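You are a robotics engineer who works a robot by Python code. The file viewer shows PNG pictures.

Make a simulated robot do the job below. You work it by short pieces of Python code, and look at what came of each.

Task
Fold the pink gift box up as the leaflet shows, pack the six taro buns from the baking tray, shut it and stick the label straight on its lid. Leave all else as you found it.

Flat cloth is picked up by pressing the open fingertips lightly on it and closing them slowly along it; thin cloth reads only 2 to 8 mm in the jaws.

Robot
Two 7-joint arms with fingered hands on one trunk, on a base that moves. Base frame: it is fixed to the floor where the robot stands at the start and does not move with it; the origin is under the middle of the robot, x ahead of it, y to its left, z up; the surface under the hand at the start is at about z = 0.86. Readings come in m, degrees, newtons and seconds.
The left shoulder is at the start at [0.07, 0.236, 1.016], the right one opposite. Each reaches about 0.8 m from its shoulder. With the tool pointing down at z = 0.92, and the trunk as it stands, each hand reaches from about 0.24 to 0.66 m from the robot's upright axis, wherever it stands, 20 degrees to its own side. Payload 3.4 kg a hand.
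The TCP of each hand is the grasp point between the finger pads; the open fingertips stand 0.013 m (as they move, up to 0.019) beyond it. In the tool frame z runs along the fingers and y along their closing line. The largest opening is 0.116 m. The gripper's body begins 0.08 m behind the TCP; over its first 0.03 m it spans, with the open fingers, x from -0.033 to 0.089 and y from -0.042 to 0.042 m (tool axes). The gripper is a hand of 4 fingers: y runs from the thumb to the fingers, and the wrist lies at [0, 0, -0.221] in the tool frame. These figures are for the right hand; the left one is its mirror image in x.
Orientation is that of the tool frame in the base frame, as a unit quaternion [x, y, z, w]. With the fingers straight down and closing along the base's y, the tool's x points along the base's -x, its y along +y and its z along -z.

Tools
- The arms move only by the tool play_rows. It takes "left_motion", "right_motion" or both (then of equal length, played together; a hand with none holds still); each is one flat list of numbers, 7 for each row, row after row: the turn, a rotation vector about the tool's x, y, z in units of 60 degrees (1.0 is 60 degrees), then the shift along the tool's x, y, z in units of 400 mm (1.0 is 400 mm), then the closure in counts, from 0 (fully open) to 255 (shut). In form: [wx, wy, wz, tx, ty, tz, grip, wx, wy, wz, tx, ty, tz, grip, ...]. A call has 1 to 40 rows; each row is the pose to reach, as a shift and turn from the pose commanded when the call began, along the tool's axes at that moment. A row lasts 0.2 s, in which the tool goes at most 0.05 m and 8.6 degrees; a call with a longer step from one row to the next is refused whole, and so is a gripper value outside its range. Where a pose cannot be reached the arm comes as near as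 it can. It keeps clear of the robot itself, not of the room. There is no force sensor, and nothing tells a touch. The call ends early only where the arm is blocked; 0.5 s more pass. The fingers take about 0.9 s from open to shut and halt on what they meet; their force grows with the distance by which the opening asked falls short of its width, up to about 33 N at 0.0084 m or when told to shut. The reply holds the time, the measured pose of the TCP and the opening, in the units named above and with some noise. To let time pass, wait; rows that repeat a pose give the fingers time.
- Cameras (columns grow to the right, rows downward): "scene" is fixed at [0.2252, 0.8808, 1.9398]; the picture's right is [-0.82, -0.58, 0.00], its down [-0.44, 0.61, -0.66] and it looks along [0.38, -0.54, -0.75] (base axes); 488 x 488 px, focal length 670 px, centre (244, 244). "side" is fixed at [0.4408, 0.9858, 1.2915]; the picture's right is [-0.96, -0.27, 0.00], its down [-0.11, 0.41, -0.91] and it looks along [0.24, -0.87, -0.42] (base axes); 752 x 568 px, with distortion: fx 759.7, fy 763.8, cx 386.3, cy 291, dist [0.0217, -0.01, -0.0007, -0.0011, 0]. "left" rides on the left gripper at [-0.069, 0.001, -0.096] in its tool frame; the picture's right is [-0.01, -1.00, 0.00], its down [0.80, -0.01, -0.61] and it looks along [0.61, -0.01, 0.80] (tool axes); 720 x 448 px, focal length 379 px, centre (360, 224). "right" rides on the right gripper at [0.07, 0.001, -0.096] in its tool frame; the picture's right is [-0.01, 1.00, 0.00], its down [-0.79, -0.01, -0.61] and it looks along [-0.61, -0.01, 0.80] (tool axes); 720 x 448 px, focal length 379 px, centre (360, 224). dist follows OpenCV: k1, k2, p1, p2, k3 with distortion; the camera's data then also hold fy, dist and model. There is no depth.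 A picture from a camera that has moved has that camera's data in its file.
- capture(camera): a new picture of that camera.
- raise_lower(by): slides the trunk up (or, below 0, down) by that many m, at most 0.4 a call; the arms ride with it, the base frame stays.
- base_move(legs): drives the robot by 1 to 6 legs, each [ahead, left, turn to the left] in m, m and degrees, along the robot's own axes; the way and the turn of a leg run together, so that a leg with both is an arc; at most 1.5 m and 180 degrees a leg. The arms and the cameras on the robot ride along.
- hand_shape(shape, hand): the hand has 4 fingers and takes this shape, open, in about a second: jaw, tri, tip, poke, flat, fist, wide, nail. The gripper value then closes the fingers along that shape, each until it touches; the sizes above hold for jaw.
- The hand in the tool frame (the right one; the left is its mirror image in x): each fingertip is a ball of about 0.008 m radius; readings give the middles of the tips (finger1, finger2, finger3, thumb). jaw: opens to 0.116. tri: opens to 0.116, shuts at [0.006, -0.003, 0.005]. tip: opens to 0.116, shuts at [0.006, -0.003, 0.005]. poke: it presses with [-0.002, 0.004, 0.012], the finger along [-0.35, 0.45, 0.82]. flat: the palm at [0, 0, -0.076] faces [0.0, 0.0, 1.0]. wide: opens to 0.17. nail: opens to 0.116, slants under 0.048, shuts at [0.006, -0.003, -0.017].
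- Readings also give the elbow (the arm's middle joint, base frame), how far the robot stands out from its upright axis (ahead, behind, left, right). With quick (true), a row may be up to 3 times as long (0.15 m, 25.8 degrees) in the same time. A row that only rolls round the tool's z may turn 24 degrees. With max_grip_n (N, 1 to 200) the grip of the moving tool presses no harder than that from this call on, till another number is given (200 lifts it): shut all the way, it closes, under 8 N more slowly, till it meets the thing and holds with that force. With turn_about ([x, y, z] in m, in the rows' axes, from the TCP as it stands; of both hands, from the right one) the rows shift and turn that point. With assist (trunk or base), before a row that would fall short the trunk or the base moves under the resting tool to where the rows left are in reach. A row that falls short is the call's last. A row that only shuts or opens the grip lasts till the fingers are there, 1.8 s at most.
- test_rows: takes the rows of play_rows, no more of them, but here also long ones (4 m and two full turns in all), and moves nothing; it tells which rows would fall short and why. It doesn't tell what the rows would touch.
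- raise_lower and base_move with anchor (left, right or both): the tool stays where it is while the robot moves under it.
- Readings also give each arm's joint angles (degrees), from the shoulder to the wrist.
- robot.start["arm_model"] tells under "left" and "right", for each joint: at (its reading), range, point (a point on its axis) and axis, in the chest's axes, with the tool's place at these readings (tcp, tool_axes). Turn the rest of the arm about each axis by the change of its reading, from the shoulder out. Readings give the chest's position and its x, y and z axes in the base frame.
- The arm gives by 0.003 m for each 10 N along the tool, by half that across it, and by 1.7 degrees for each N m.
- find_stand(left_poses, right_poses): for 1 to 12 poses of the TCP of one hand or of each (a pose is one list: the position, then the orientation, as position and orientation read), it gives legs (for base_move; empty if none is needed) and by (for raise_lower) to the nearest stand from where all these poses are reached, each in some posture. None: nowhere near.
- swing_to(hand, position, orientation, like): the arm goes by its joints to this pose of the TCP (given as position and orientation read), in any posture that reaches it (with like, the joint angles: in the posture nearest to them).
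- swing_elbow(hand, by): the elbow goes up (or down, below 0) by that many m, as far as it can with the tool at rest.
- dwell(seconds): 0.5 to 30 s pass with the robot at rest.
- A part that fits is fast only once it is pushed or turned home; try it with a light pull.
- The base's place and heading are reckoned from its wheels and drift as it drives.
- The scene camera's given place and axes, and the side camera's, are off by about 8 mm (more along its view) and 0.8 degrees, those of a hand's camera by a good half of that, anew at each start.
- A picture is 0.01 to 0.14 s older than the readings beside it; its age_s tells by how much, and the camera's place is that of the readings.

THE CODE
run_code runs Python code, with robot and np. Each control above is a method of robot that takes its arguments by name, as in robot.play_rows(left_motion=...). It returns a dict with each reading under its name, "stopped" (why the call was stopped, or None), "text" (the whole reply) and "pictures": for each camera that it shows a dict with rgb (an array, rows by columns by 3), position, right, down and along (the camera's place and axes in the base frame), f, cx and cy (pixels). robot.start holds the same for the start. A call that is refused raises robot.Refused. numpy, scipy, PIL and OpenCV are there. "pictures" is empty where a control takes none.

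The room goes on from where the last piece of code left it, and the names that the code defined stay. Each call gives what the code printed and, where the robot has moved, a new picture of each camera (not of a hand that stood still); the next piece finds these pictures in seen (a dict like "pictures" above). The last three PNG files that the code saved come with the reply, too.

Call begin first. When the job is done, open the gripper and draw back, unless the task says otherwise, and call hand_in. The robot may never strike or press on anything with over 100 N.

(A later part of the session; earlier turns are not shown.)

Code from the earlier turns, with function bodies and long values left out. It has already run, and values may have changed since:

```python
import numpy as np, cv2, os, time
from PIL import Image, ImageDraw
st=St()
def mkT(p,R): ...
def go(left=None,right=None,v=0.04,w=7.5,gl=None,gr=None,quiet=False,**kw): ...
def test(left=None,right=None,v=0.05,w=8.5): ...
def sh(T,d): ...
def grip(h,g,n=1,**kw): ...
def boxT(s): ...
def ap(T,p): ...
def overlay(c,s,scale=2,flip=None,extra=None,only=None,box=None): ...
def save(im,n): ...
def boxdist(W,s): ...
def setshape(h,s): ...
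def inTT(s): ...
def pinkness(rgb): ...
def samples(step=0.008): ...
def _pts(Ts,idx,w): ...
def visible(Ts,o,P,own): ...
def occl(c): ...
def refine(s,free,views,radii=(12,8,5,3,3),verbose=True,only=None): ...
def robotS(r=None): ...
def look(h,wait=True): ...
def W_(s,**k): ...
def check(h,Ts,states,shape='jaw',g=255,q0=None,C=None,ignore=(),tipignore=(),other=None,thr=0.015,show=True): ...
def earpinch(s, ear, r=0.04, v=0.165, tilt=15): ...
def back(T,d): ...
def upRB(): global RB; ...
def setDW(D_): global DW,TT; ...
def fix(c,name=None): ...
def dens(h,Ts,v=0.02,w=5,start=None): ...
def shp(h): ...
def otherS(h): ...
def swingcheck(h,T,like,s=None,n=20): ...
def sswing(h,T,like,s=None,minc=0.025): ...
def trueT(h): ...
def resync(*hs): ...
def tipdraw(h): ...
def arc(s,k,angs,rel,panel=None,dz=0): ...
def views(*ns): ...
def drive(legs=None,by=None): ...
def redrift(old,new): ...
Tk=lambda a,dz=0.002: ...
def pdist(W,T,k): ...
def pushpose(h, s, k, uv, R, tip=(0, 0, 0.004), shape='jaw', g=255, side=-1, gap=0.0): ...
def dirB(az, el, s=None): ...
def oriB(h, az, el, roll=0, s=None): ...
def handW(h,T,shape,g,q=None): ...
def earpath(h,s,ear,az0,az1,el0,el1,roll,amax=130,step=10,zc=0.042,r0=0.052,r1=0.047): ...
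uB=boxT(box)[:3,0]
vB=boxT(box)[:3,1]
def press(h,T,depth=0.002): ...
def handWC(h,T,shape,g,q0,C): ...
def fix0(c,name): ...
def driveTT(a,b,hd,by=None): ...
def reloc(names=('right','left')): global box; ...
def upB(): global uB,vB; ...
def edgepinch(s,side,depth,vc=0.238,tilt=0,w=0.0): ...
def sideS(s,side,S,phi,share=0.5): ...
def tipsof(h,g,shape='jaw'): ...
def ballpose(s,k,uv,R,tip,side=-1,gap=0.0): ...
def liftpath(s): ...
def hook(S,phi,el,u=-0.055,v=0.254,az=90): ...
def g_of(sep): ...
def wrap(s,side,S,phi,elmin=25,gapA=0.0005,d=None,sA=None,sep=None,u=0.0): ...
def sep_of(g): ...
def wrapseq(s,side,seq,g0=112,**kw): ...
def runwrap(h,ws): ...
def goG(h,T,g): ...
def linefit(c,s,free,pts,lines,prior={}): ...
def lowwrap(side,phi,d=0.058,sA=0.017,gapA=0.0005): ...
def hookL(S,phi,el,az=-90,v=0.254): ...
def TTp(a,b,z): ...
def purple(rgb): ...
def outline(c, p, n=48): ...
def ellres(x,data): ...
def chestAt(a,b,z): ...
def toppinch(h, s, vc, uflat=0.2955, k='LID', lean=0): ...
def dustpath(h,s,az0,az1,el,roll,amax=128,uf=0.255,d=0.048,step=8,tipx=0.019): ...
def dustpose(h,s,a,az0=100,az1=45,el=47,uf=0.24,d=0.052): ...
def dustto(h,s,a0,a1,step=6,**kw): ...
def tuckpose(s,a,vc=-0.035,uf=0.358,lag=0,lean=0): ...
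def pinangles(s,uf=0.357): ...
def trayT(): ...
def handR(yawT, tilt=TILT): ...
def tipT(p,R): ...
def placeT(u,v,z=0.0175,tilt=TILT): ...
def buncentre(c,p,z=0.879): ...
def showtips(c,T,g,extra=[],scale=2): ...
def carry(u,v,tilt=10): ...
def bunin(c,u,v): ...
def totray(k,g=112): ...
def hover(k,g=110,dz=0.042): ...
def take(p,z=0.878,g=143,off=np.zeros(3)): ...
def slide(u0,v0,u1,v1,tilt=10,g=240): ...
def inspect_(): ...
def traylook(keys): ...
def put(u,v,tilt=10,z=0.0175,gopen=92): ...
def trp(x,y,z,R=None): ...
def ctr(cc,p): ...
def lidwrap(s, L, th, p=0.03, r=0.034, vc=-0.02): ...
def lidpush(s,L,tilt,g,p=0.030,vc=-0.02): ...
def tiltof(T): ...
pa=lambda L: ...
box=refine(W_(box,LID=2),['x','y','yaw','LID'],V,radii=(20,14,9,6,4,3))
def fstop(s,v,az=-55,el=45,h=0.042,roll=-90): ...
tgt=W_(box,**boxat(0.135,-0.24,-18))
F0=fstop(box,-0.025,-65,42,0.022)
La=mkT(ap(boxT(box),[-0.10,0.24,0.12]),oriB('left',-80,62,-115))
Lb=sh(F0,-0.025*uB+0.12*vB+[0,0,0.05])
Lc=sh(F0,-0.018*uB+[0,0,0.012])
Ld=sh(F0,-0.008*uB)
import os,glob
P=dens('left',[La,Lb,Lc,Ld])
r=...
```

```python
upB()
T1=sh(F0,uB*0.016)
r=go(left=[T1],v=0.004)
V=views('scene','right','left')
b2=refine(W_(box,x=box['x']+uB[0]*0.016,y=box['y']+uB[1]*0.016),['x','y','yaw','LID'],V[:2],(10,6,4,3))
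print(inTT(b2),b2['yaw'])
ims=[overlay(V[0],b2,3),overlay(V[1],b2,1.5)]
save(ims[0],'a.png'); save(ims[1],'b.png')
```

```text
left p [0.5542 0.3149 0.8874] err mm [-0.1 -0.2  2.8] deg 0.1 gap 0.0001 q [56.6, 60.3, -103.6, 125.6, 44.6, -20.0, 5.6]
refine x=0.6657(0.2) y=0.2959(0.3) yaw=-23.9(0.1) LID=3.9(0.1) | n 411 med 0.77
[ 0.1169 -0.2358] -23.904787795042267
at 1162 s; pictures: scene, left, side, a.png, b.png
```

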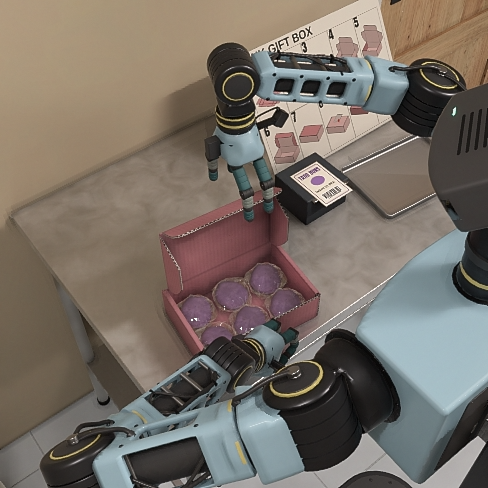

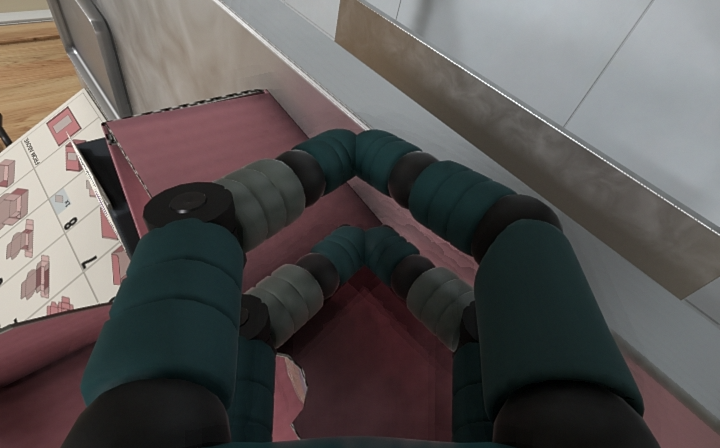

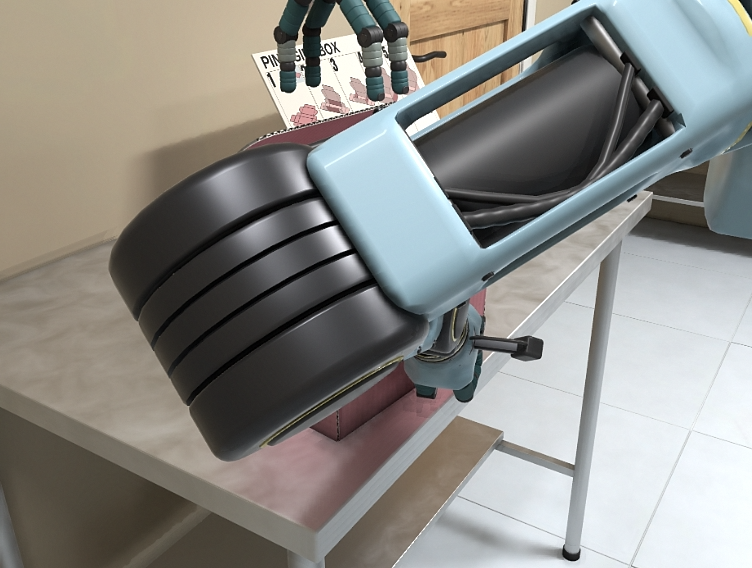

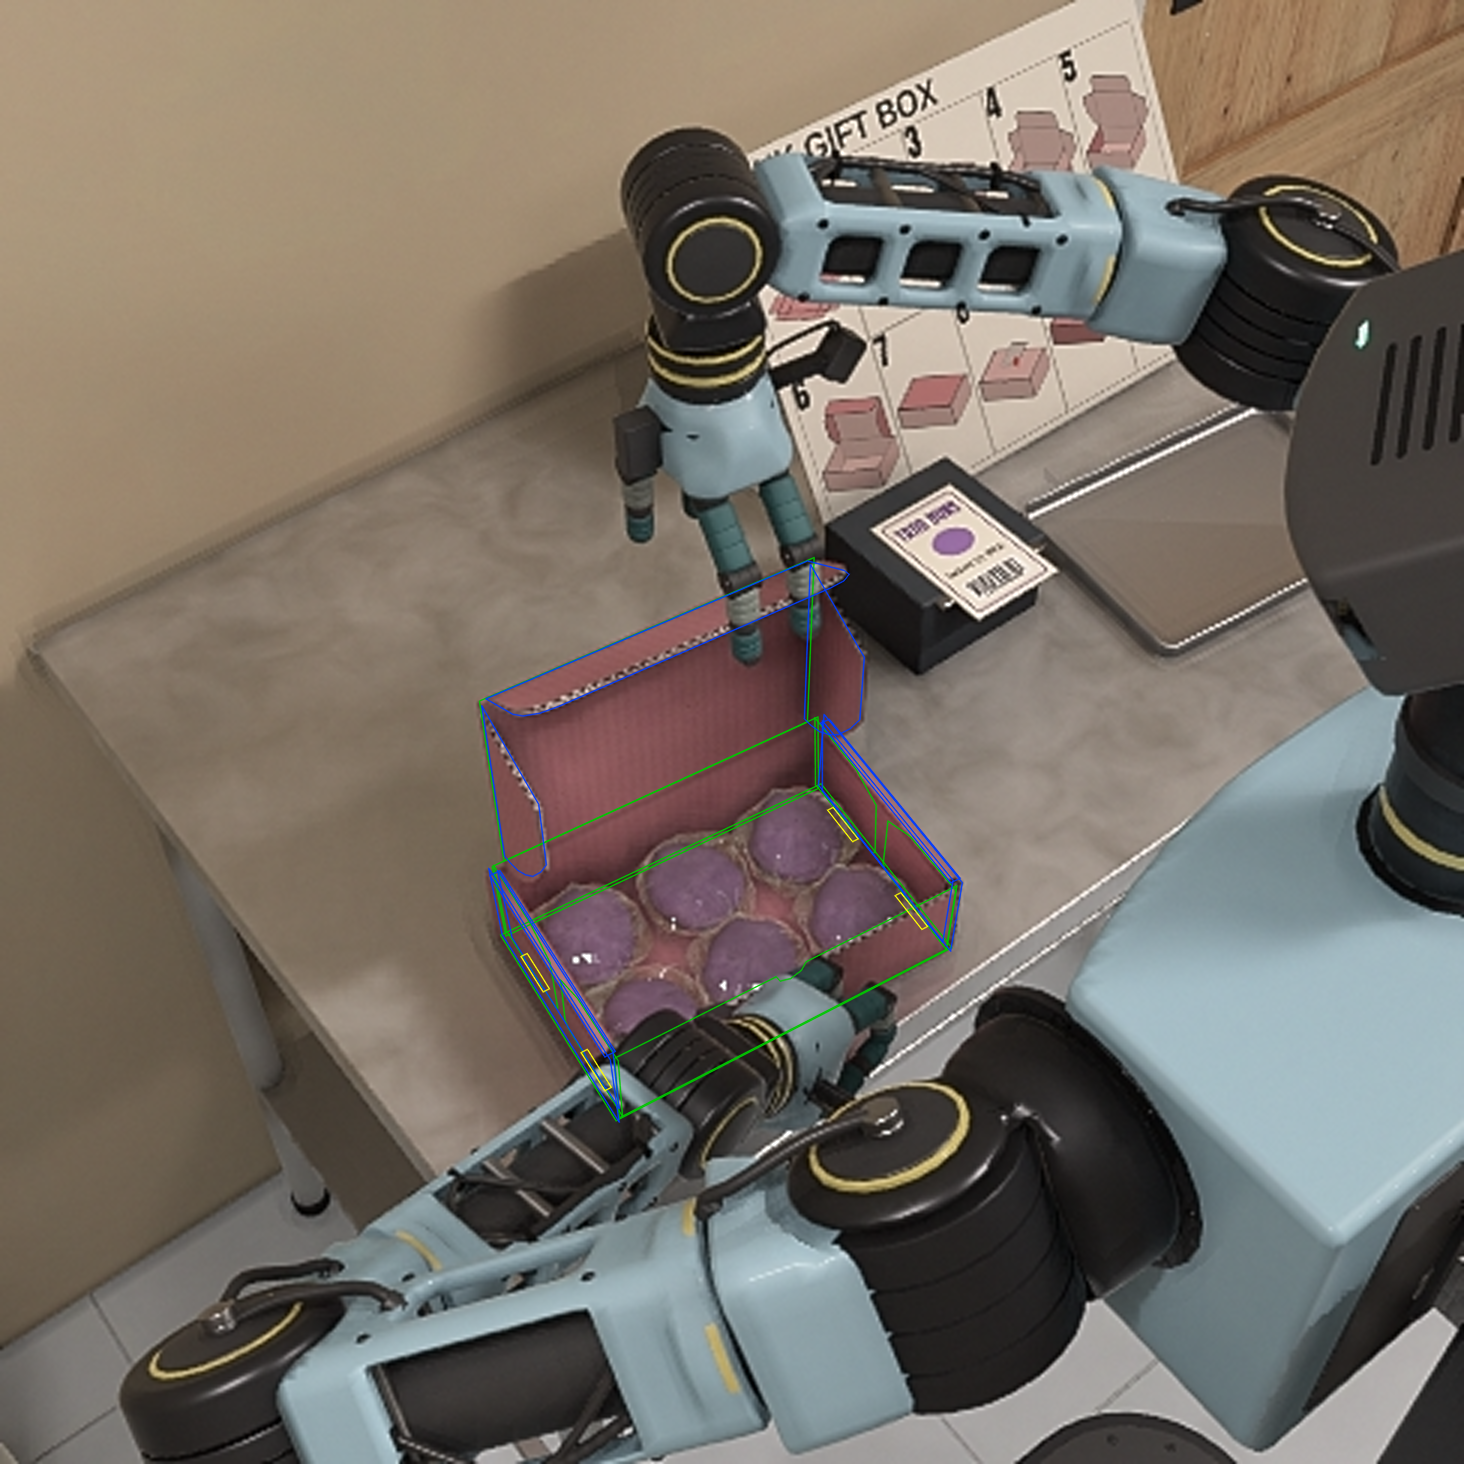

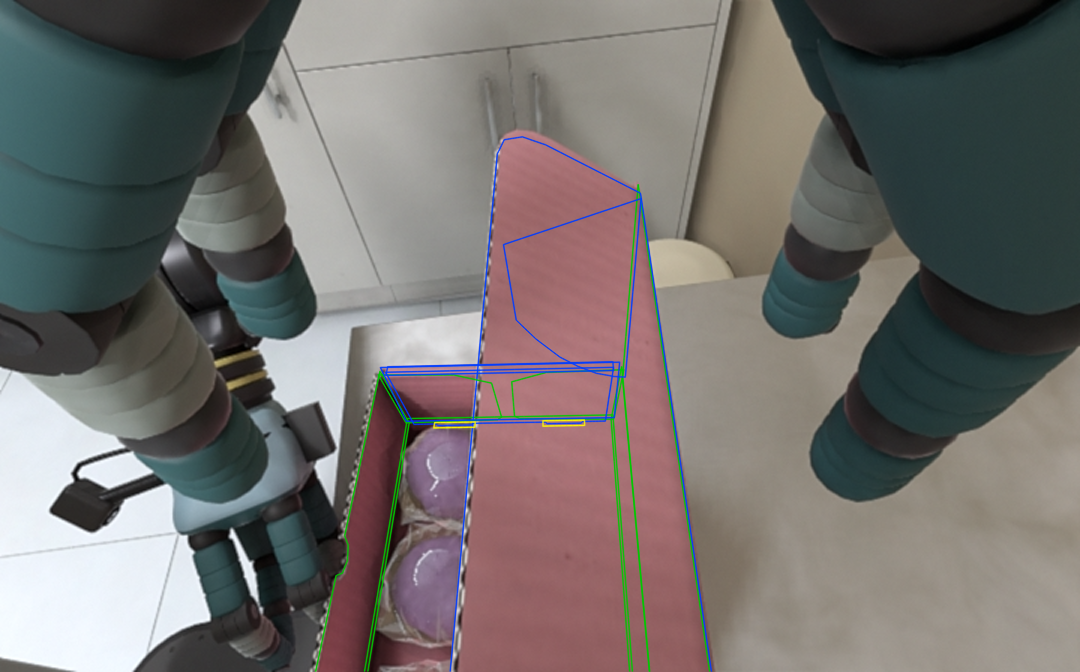

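```python
box=b2; upB()
T2=sh(st.cmd['left'],uB*0.022)
r=go(left=[T2],v=0.004)
V=views('scene','right','left')
b2=refine(W_(box,x=box['x']+uB[0]*0.022,y=box['y']+uB[1]*0.022,yaw=box['yaw']+3),['x','y','yaw','LID'],V[:2],(10,6,4,3))
print(inTT(b2),b2['yaw'])
save(overlay(V[1],b2,1.5),'b.png')
box=b2; upB()
Ls=[4,10,15,20,25,30,35,40,45]
Ts=[lidpush(box,L,-3,35,p=pa(L)) for L in Ls]
S0=sh(Ts[0],uB*0.014); S1=sh(S0,[0,0,0.06])
print(np.round(ap(np.linalg.inv(boxT(box)),st.cmd['right'][:3,3]),4),np.round(ap(np.linalg.inv(boxT(box)),S1[:3,3]),4))
Q,E,b=check('right',dens('right',[S1,S0]),box,'jaw',35,other=otherS('right'),thr=0.03)
Q,E,b=check('right',Ts,[W_(box,LID=L) for L in Ls],'jaw',35,other=otherS('right'),thr=0.03,q0=Q[-1],tipignore=('LID',))
for L in Ls: print(L, {k:round(v[0]*1000,1) for k,v in boxdist(handW('left',st.cmd['left'],'jaw',255),W_(box,LID=L)).items() if v[0]<0.04})
print(test(right=[S1,S0]+Ts))
```

```text
left p [0.5758 0.307  0.8866] err mm [1.4 0.8 2. ] deg 0.1 gap 0.0001 q [61.2, 57.7, -105.8, 121.8, 51.7, -18.6, 1.6]
refine x=0.6864(0.2) y=0.2890(0.3) yaw=-21.9(0.1) LID=3.9(0.1) | n 430 med 0.74
[ 0.1386 -0.2366] -21.854980594975952
[ 0.02   -0.026   0.2955] [ 0.0465 -0.02    0.2747]
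 IKerr 0.0000 margin 15 q0 [ 101.    2.  -86.   61.  101. -100. -114.] q1 [  96.    1.  -92.   60.   99.  -93. -117.] elbowmin 56
  near: TUCK 10.4@4 f2.3, LID 13.5@4 f4.10
 IKerr 0.0000 margin 23 q0 [  96.    3.  -92.   65.   99.  -92. -113.] q1 [ 95.  10. -95.  89.  98. -86. -96.] elbowmin 65
  near: LID 0.0@0 f3.10, LID_tip 0.0@0 f3.10, TUCK 0.5@0 f4.10
4 {'base': 12.9, 'F': -0.8}
10 {'base': 12.9, 'F': -0.8}
15 {'base': 12.9, 'F': -0.8}
20 {'base': 12.9, 'F': -0.8}
25 {'base': 12.9, 'F': -0.8}
30 {'base': 12.9, 'F': -0.8}
35 {'base': 12.9, 'F': -0.8}
40 {'base': 12.9, 'F': -0.8}
45 {'base': 12.9, 'F': -0.8, 'TUCK': 36.8}
every row is in reach
right fingertips at the last pose, as now bent (base frame): [[0.566, 0.292, 1.039], [0.58, 0.327, 1.038], [0.688, 0.283, 1.032], [0.674, 0.249, 1.032]]
at 1164 s; pictures: scene, left, side, b.png
```

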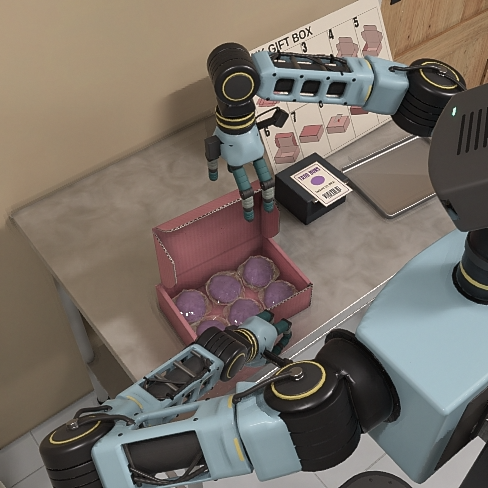

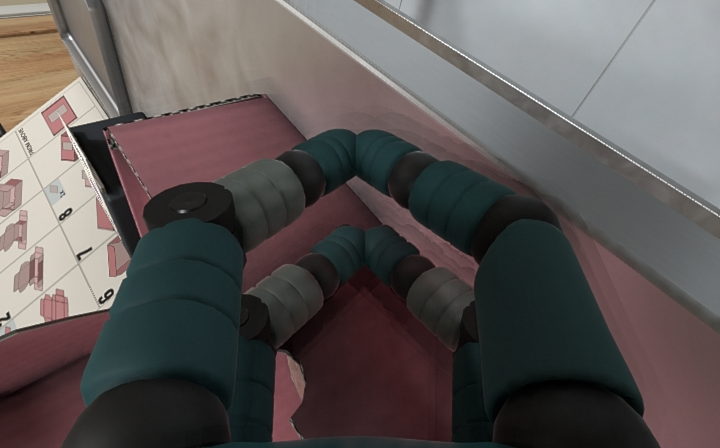

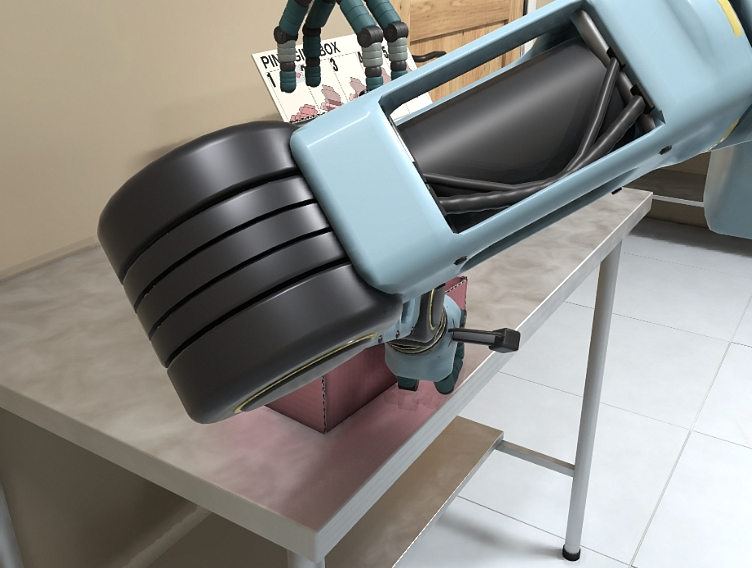

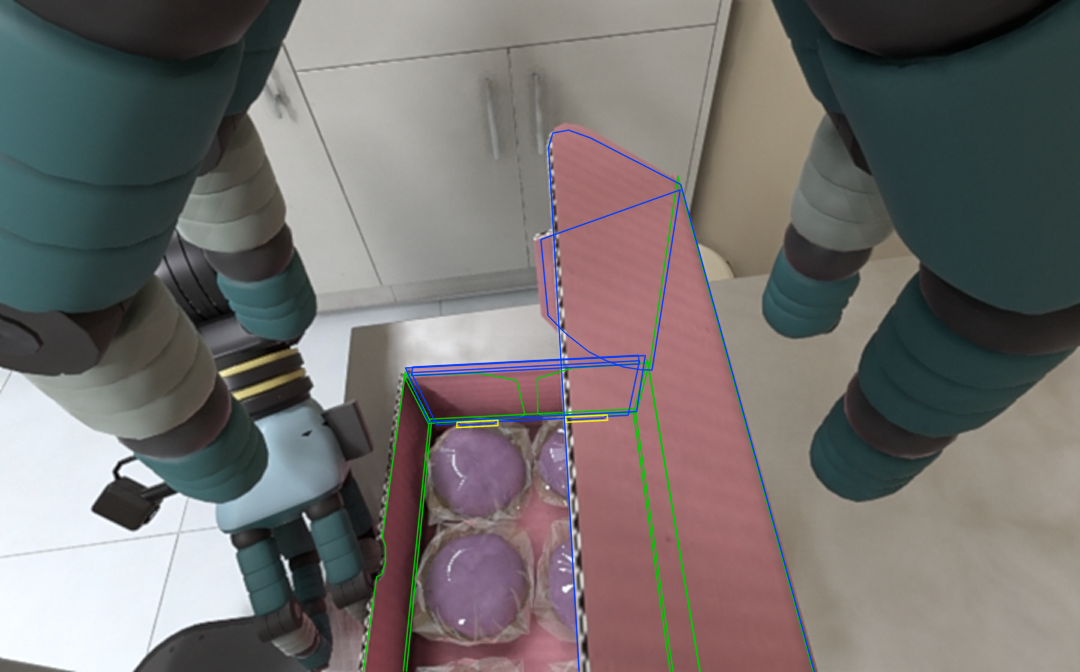

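```python
r=go(right=[S1,S0],v=0.02,w=5)
resync('right')
r=go(right=Ts[:4],v=0.005)
V=views('scene','right','left','side')
b2=refine(W_(box,LID=19),['x','y','yaw','LID'],V[:2],(10,6,4,3))
print(inTT(b2),b2['yaw'])
save(overlay(V[0],b2,4,box=(140,170,340,370)),'a.png'); save(overlay(V[1],b2,1.5),'b.png')
```

```text
right p [0.7191 0.2503 1.075 ] err mm [-3.  -2.8 -1.5] deg 0.3 gap 0.1016 q [90.0, 3.0, -83.8, 63.1, 90.0, -96.7, -114.6]
resync right [-1.5 -3.2  1.5] 0.35
right p [0.6731 0.2717 1.0657] err mm [-1.9 -0.3 -3.8] deg 0.2 gap 0.0997 q [88.2, 7.3, -84.5, 78.7, 89.9, -95.4, -103.9]
refine x=0.6854(0.5) y=0.2896(0.4) yaw=-21.5(0.2) LID=18.6(0.2) | n 272 med 0.83
[ 0.1376 -0.2363] -21.490672477872266
at 1169 s; pictures: scene, right, side, a.png, b.png
```

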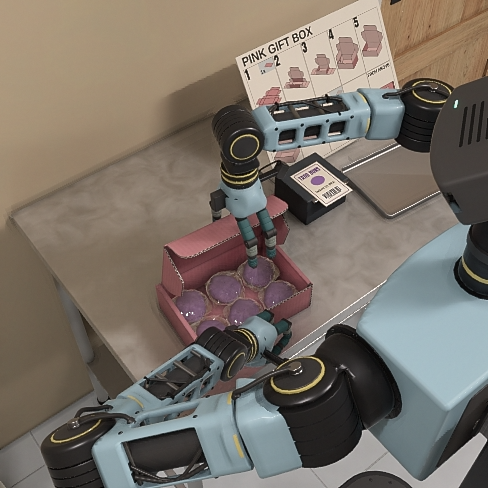

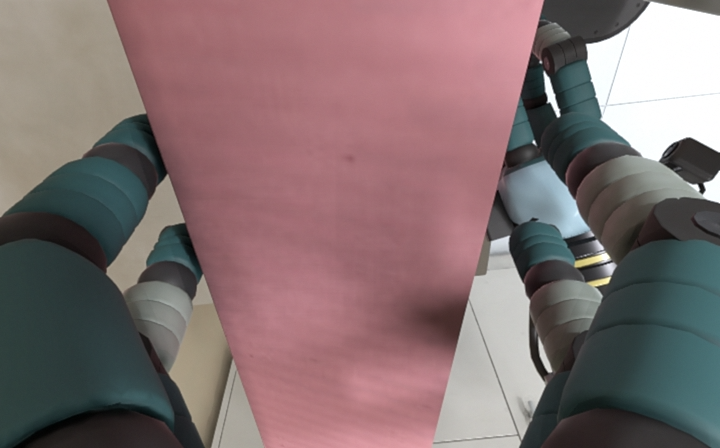

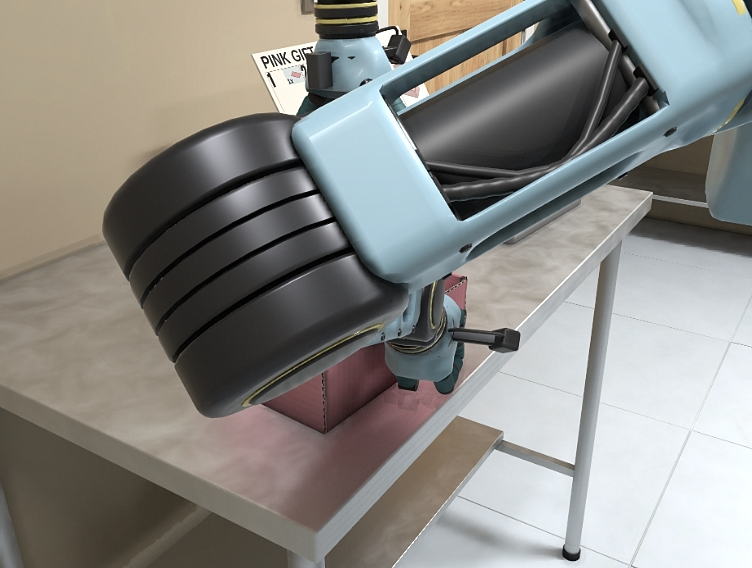

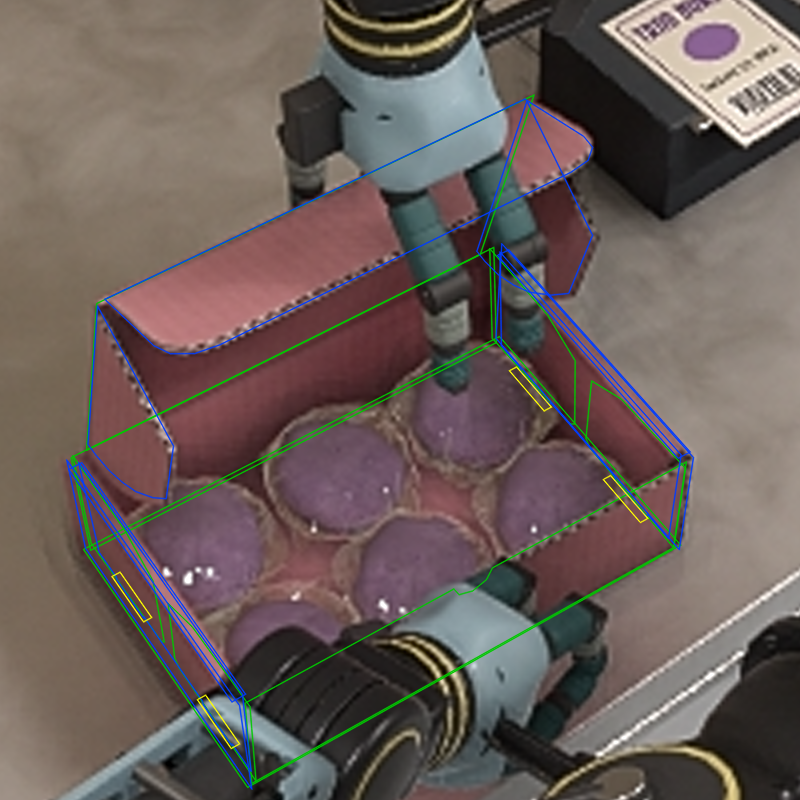

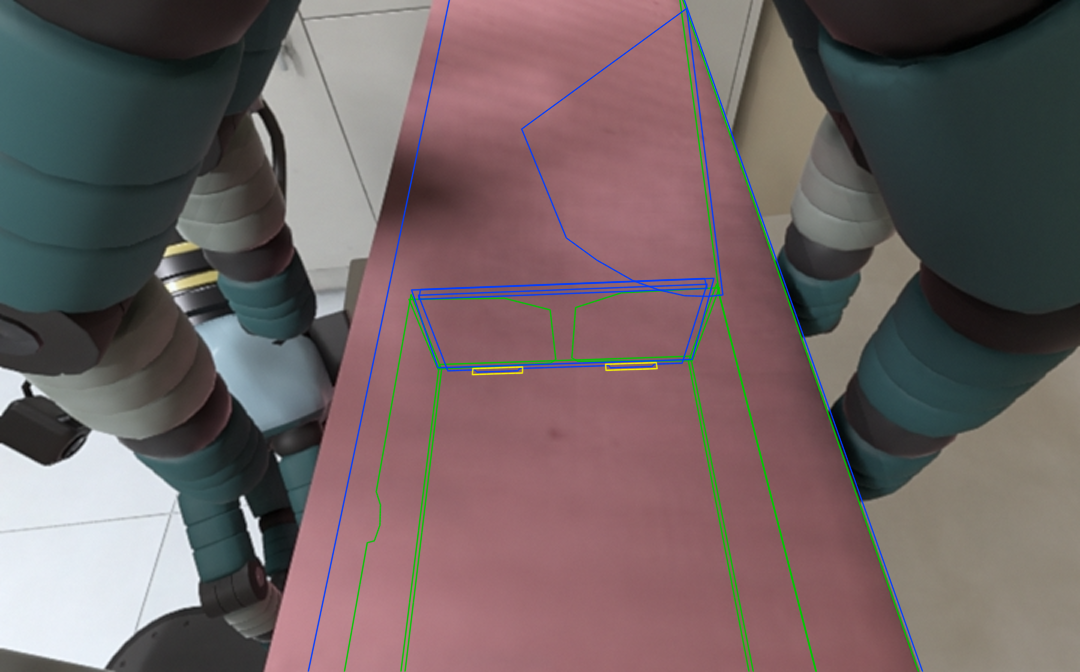

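```python
box=b2; upB()
r=go(right=[lidpush(box,L,-3,35,p=pa(L)) for L in (24,28,33)],v=0.005)
V=views('scene','right','left','side')
b2=refine(W_(box,LID=32),['x','y','yaw','LID','TUCK'],V[:2],(10,6,4,3))
print(inTT(b2),b2['yaw'])
save(overlay(V[0],b2,4,box=(140,170,340,370)),'a.png'); 
Image.fromarray(V[0]['rgb'][190:370,140:340]).resize((1000,900),Image.LANCZOS).save('c.png')
save(overlay(V[2],b2,1.5),'b.png')
```

```text
right p [0.6481 0.2829 1.0551] err mm [-1.1  0.5 -1.7] deg 0.3 gap 0.1 q [86.6, 9.1, -85.1, 86.2, 88.8, -94.5, -98.7]
refine x=0.6850(0.4) y=0.2902(0.4) yaw=-21.0(0.2) LID=32.5(0.3) TUCK=55.3(1.8) | n 250 med 0.67
[ 0.1369 -0.2359] -21.021351716045302
at 1172 s; pictures: scene, right, side, a.png, c.png, b.png
```

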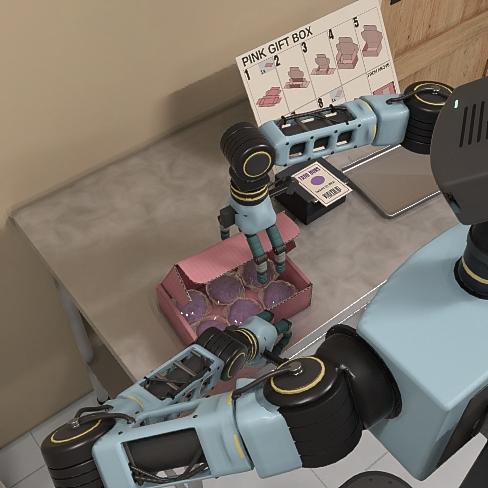

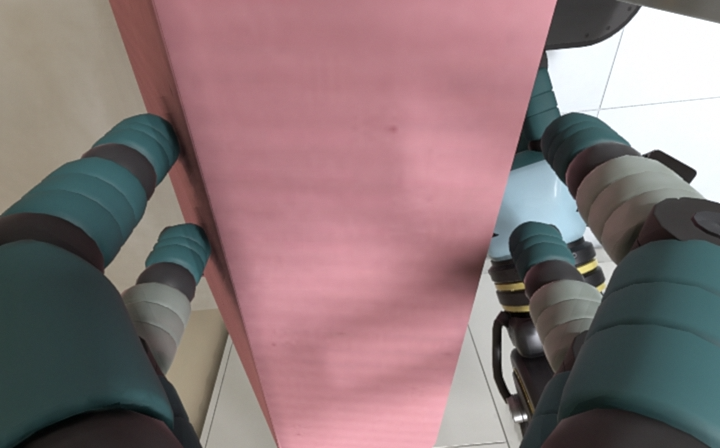

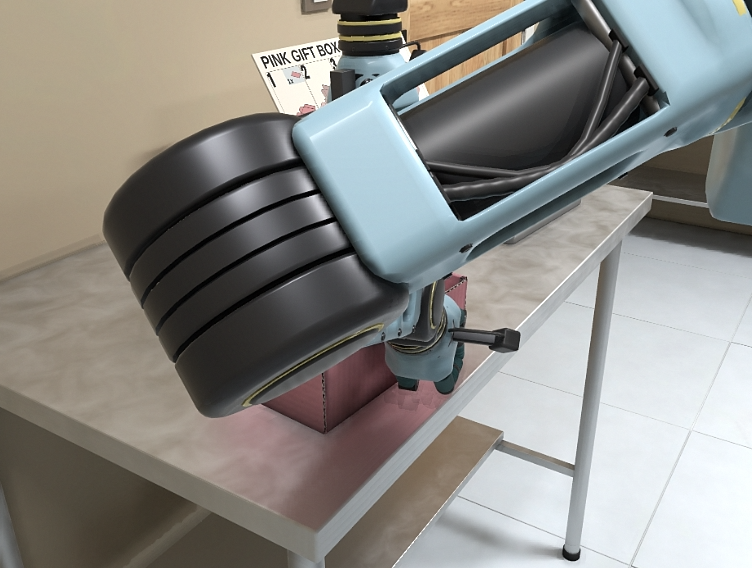

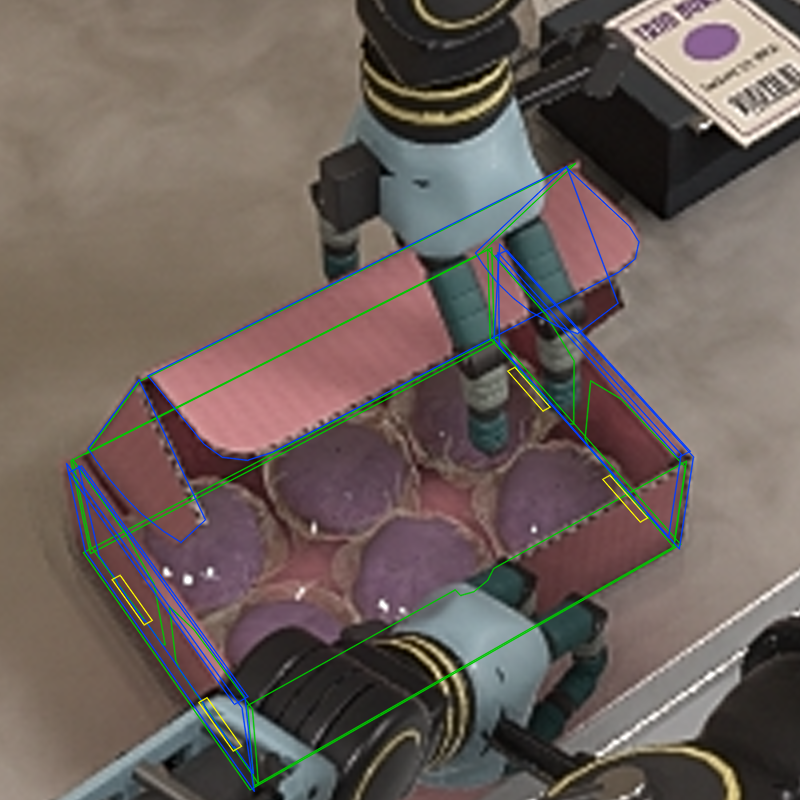

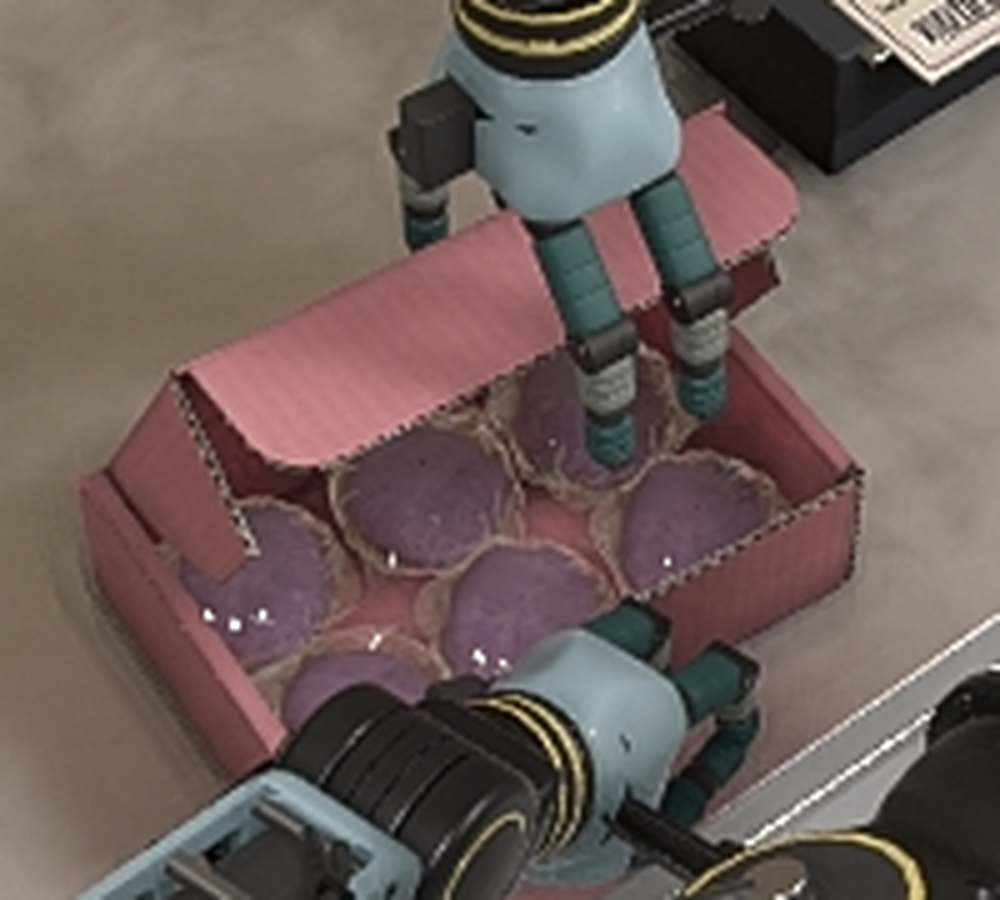

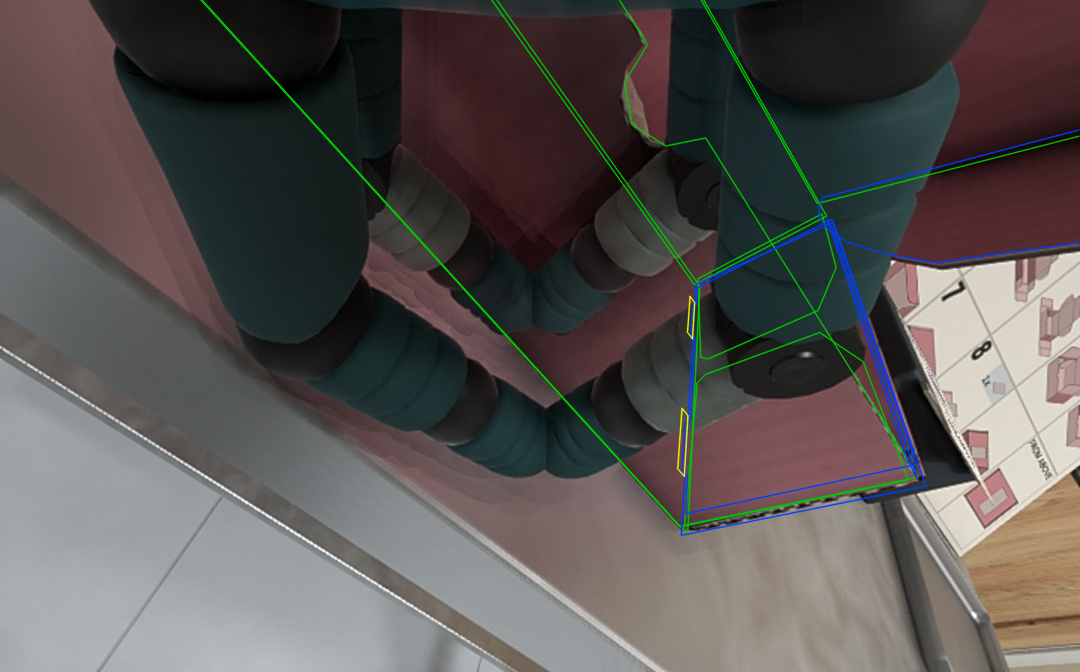

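```python
box=b2; upB()
r=go(right=[lidpush(box,L,-3,35,p=pa(L)) for L in (37,42,47)],v=0.005)
V=views('scene','right','left','side')
b2=refine(W_(box,LID=46),['x','y','yaw','LID','TUCK'],V[:2],(10,6,4,3))
print(inTT(b2),b2['yaw'])
save(overlay(V[0],b2,4,box=(140,170,340,370)),'a.png'); 
Image.fromarray(V[0]['rgb'][190:370,140:340]).resize((1000,900),Image.LANCZOS).save('c.png')
save(overlay(V[2],b2,1.5),'b.png')
```

```text
right p [0.6246 0.2917 1.0374] err mm [-1.4  0.3  0.1] deg 0.4 gap 0.1008 q [84.5, 10.2, -86.3, 91.9, 87.2, -93.0, -94.3]
refine x=0.6851(0.4) y=0.2904(0.4) yaw=-21.0(0.3) LID=39.2(0.3) TUCK=75.7(5.1) | n 158 med 0.34
[ 0.137  -0.2356] -21.043627637678213
at 1175 s; pictures: scene, right, side, a.png, c.png, b.png
```

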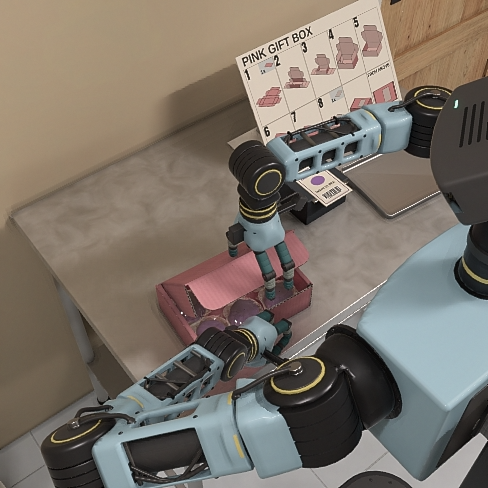

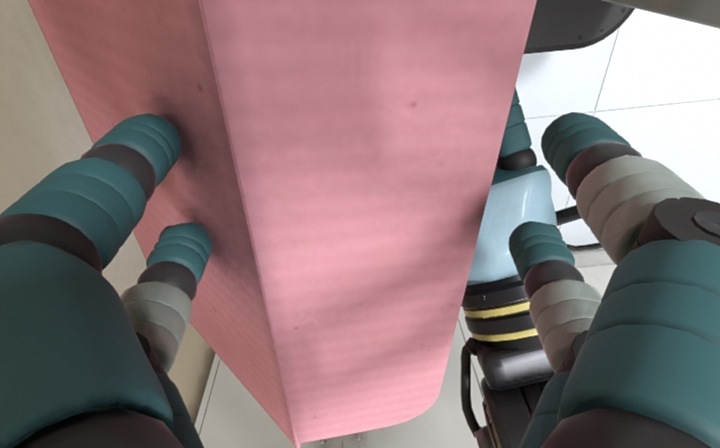

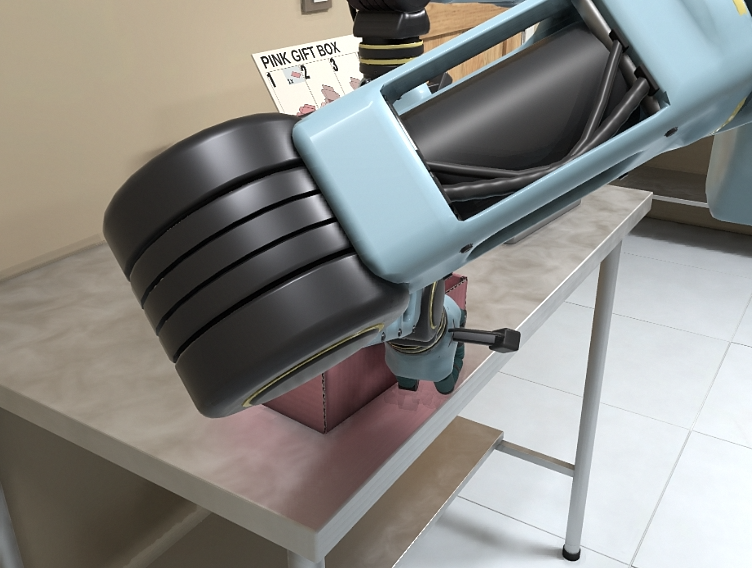

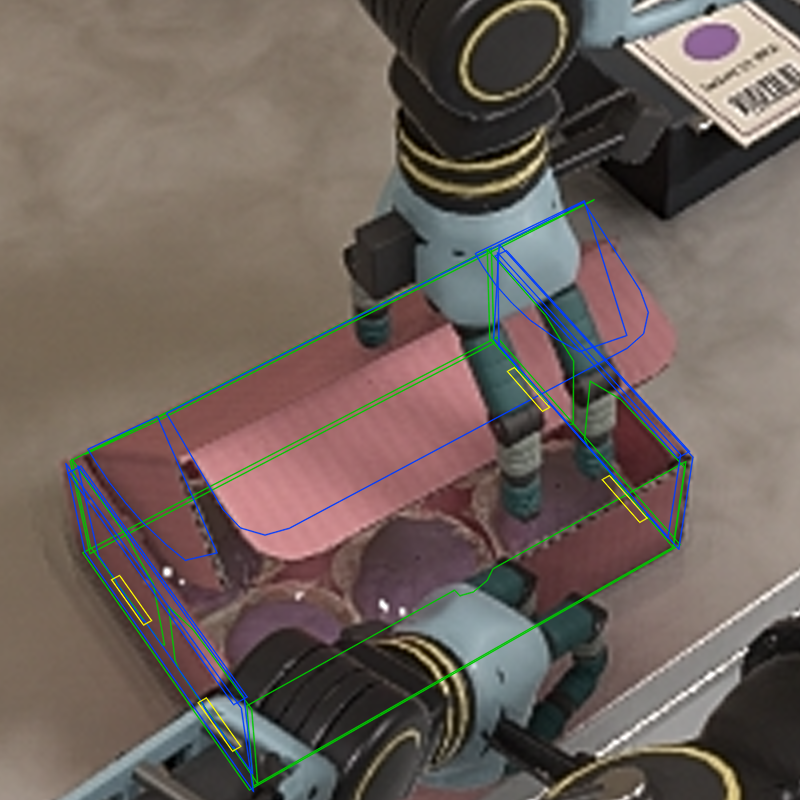

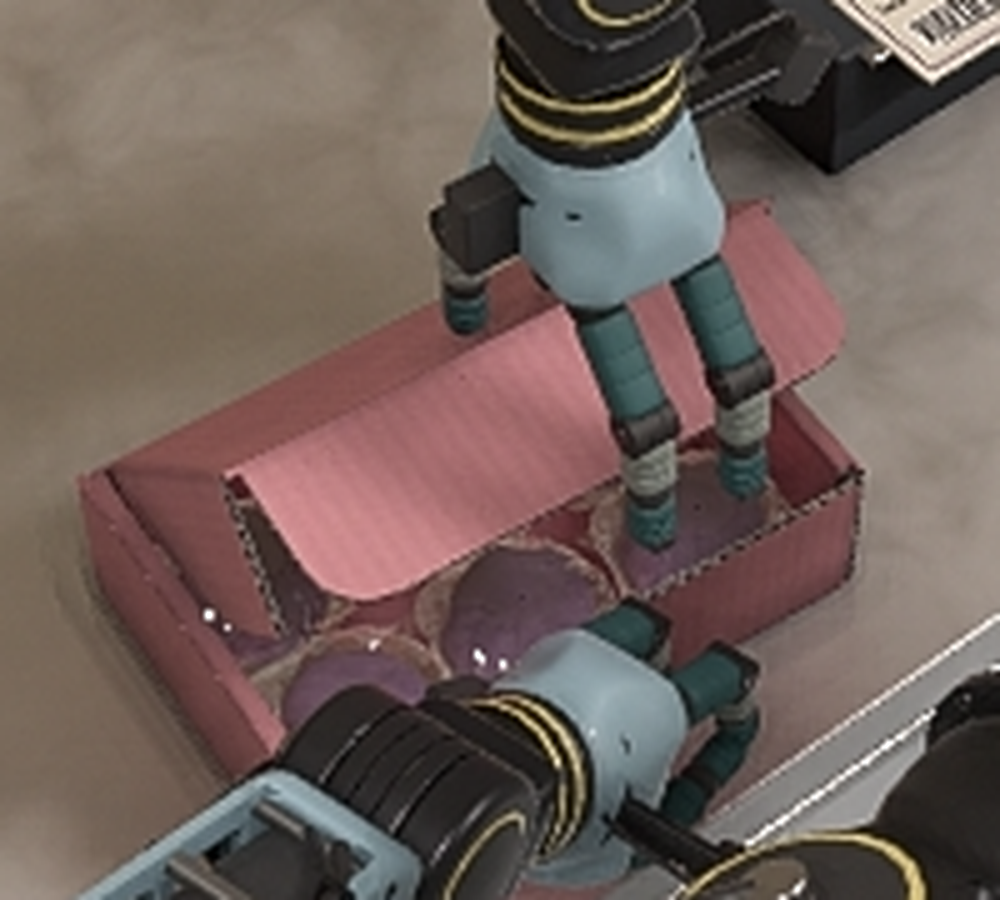

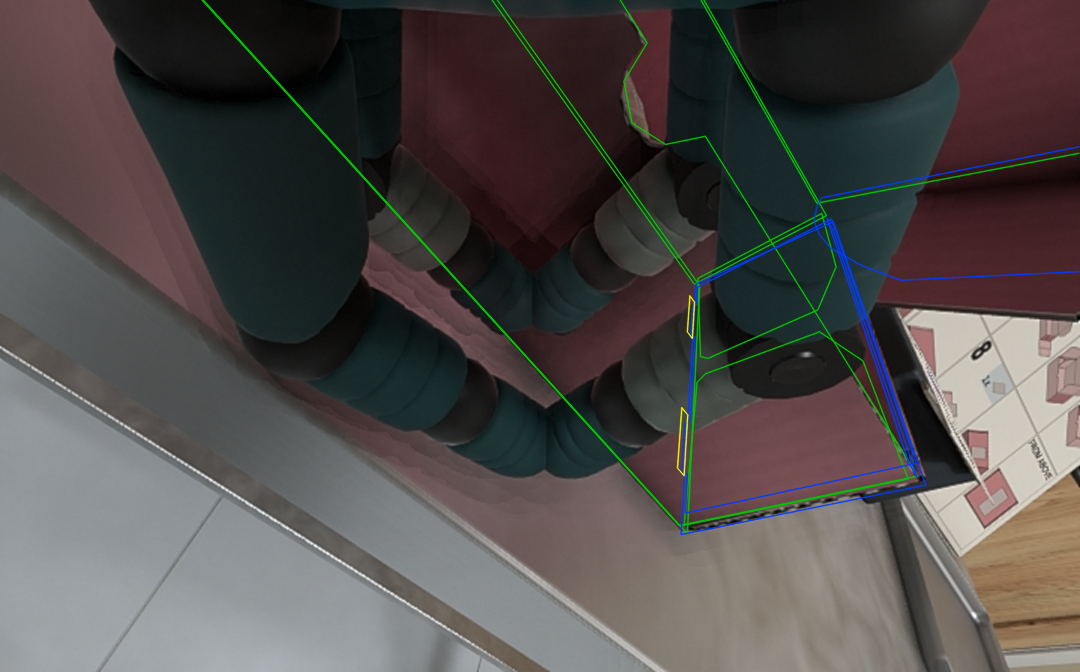

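```python
box=W_(b2,LID=46.5,TUCK=55); upB()
b3=refine(box,['LID'],[V[0]],(4,3,2),only=['TUCK','DR']) 
save(overlay(V[0],box,4,box=(140,170,340,370)),'a.png'); save(overlay(V[1],box,1.5),'b.png')
cur=st.cmd['left']
W1=sh(cur,-uB*0.02); W2=sh(W1,vB*0.12+np.array([0,0,0.03])-uB*0.005)
iB=np.linalg.inv(boxT(box))
for n,T in (('cur',cur),('La',La),('Lb',Lb),('W2',W2)): print(n,np.round(ap(iB,T[:3,3]),3))
BS=pushpose('left',W_(box,LID=60),'K',(0.0793+0.045,-0.005),oriB('left',-95,65,-90),tip=(-0.019,0,0.004))
print('BS',np.round(ap(iB,BS[:3,3]),3)); print(np.round(iB[:3,:3]@BS[:3,:3],2))
W3=mkT(ap(boxT(box),[-0.08,0.22,0.11]),La[:3,:3])
W4=mkT(ap(boxT(box),[0.15,0.21,0.10]),BS[:3,:3])
W5=sh(BS,uB*0.02+np.array([0,0,0.01]))
P=dens('left',[W1,W2,W3,W4,W5,sh(BS,uB*0.005)])
Q,E,b=check('left',P,box,'jaw',255,other=otherS('left'),thr=0.04)
print(test(left=[W1,W2,W3,W4,W5,BS]))
```

```text
refine LID=47.2(0.3) | n 17 med 0.55
cur [-0.109 -0.025  0.023]
La [-0.114  0.246  0.12 ]
Lb [-0.162  0.099  0.073]
W2 [-0.134  0.095  0.053]
BS [ 0.114 -0.005  0.046]
[[ 1.   -0.08 -0.04]
 [-0.09 -0.9  -0.42]
 [ 0.    0.42 -0.91]]
 IKerr 0.0182 margin 1 q0 [ 50.  60. -98. 123.  48. -20.  -1.] q1 [ 64.   8. -64.  39.  82. -76. -77.] elbowmin 3
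  near: LID 2.5@40 cam, K 5.0@40 f1.9, SL 9.7@10 f2.13, F 10.5@10 f2.13, table 11.0@0 f3.13, FL 11.2@10 f2.13, PL 14.0@10 f2.13, IL 16.8@10 f2.13, base 27.8@0 f3.13, DL 33.3@36 cam, KL 33.5@33 f4.13
left hand would fall short: row 4, 5 (row 4: the arm is stretched; short by 0.017 m and 1.0 degrees; another posture of the arm reaches the last pose; with assist the robot looks for a place from which the rows are in reach)
left fingertips at the last pose, as now bent (base frame): [[0.769, 0.245, 0.91], [0.805, 0.231, 0.908], [0.809, 0.239, 0.905], [0.773, 0.253, 0.906]]
at 1175 s; pictures: scene, side, a.png, b.png
```

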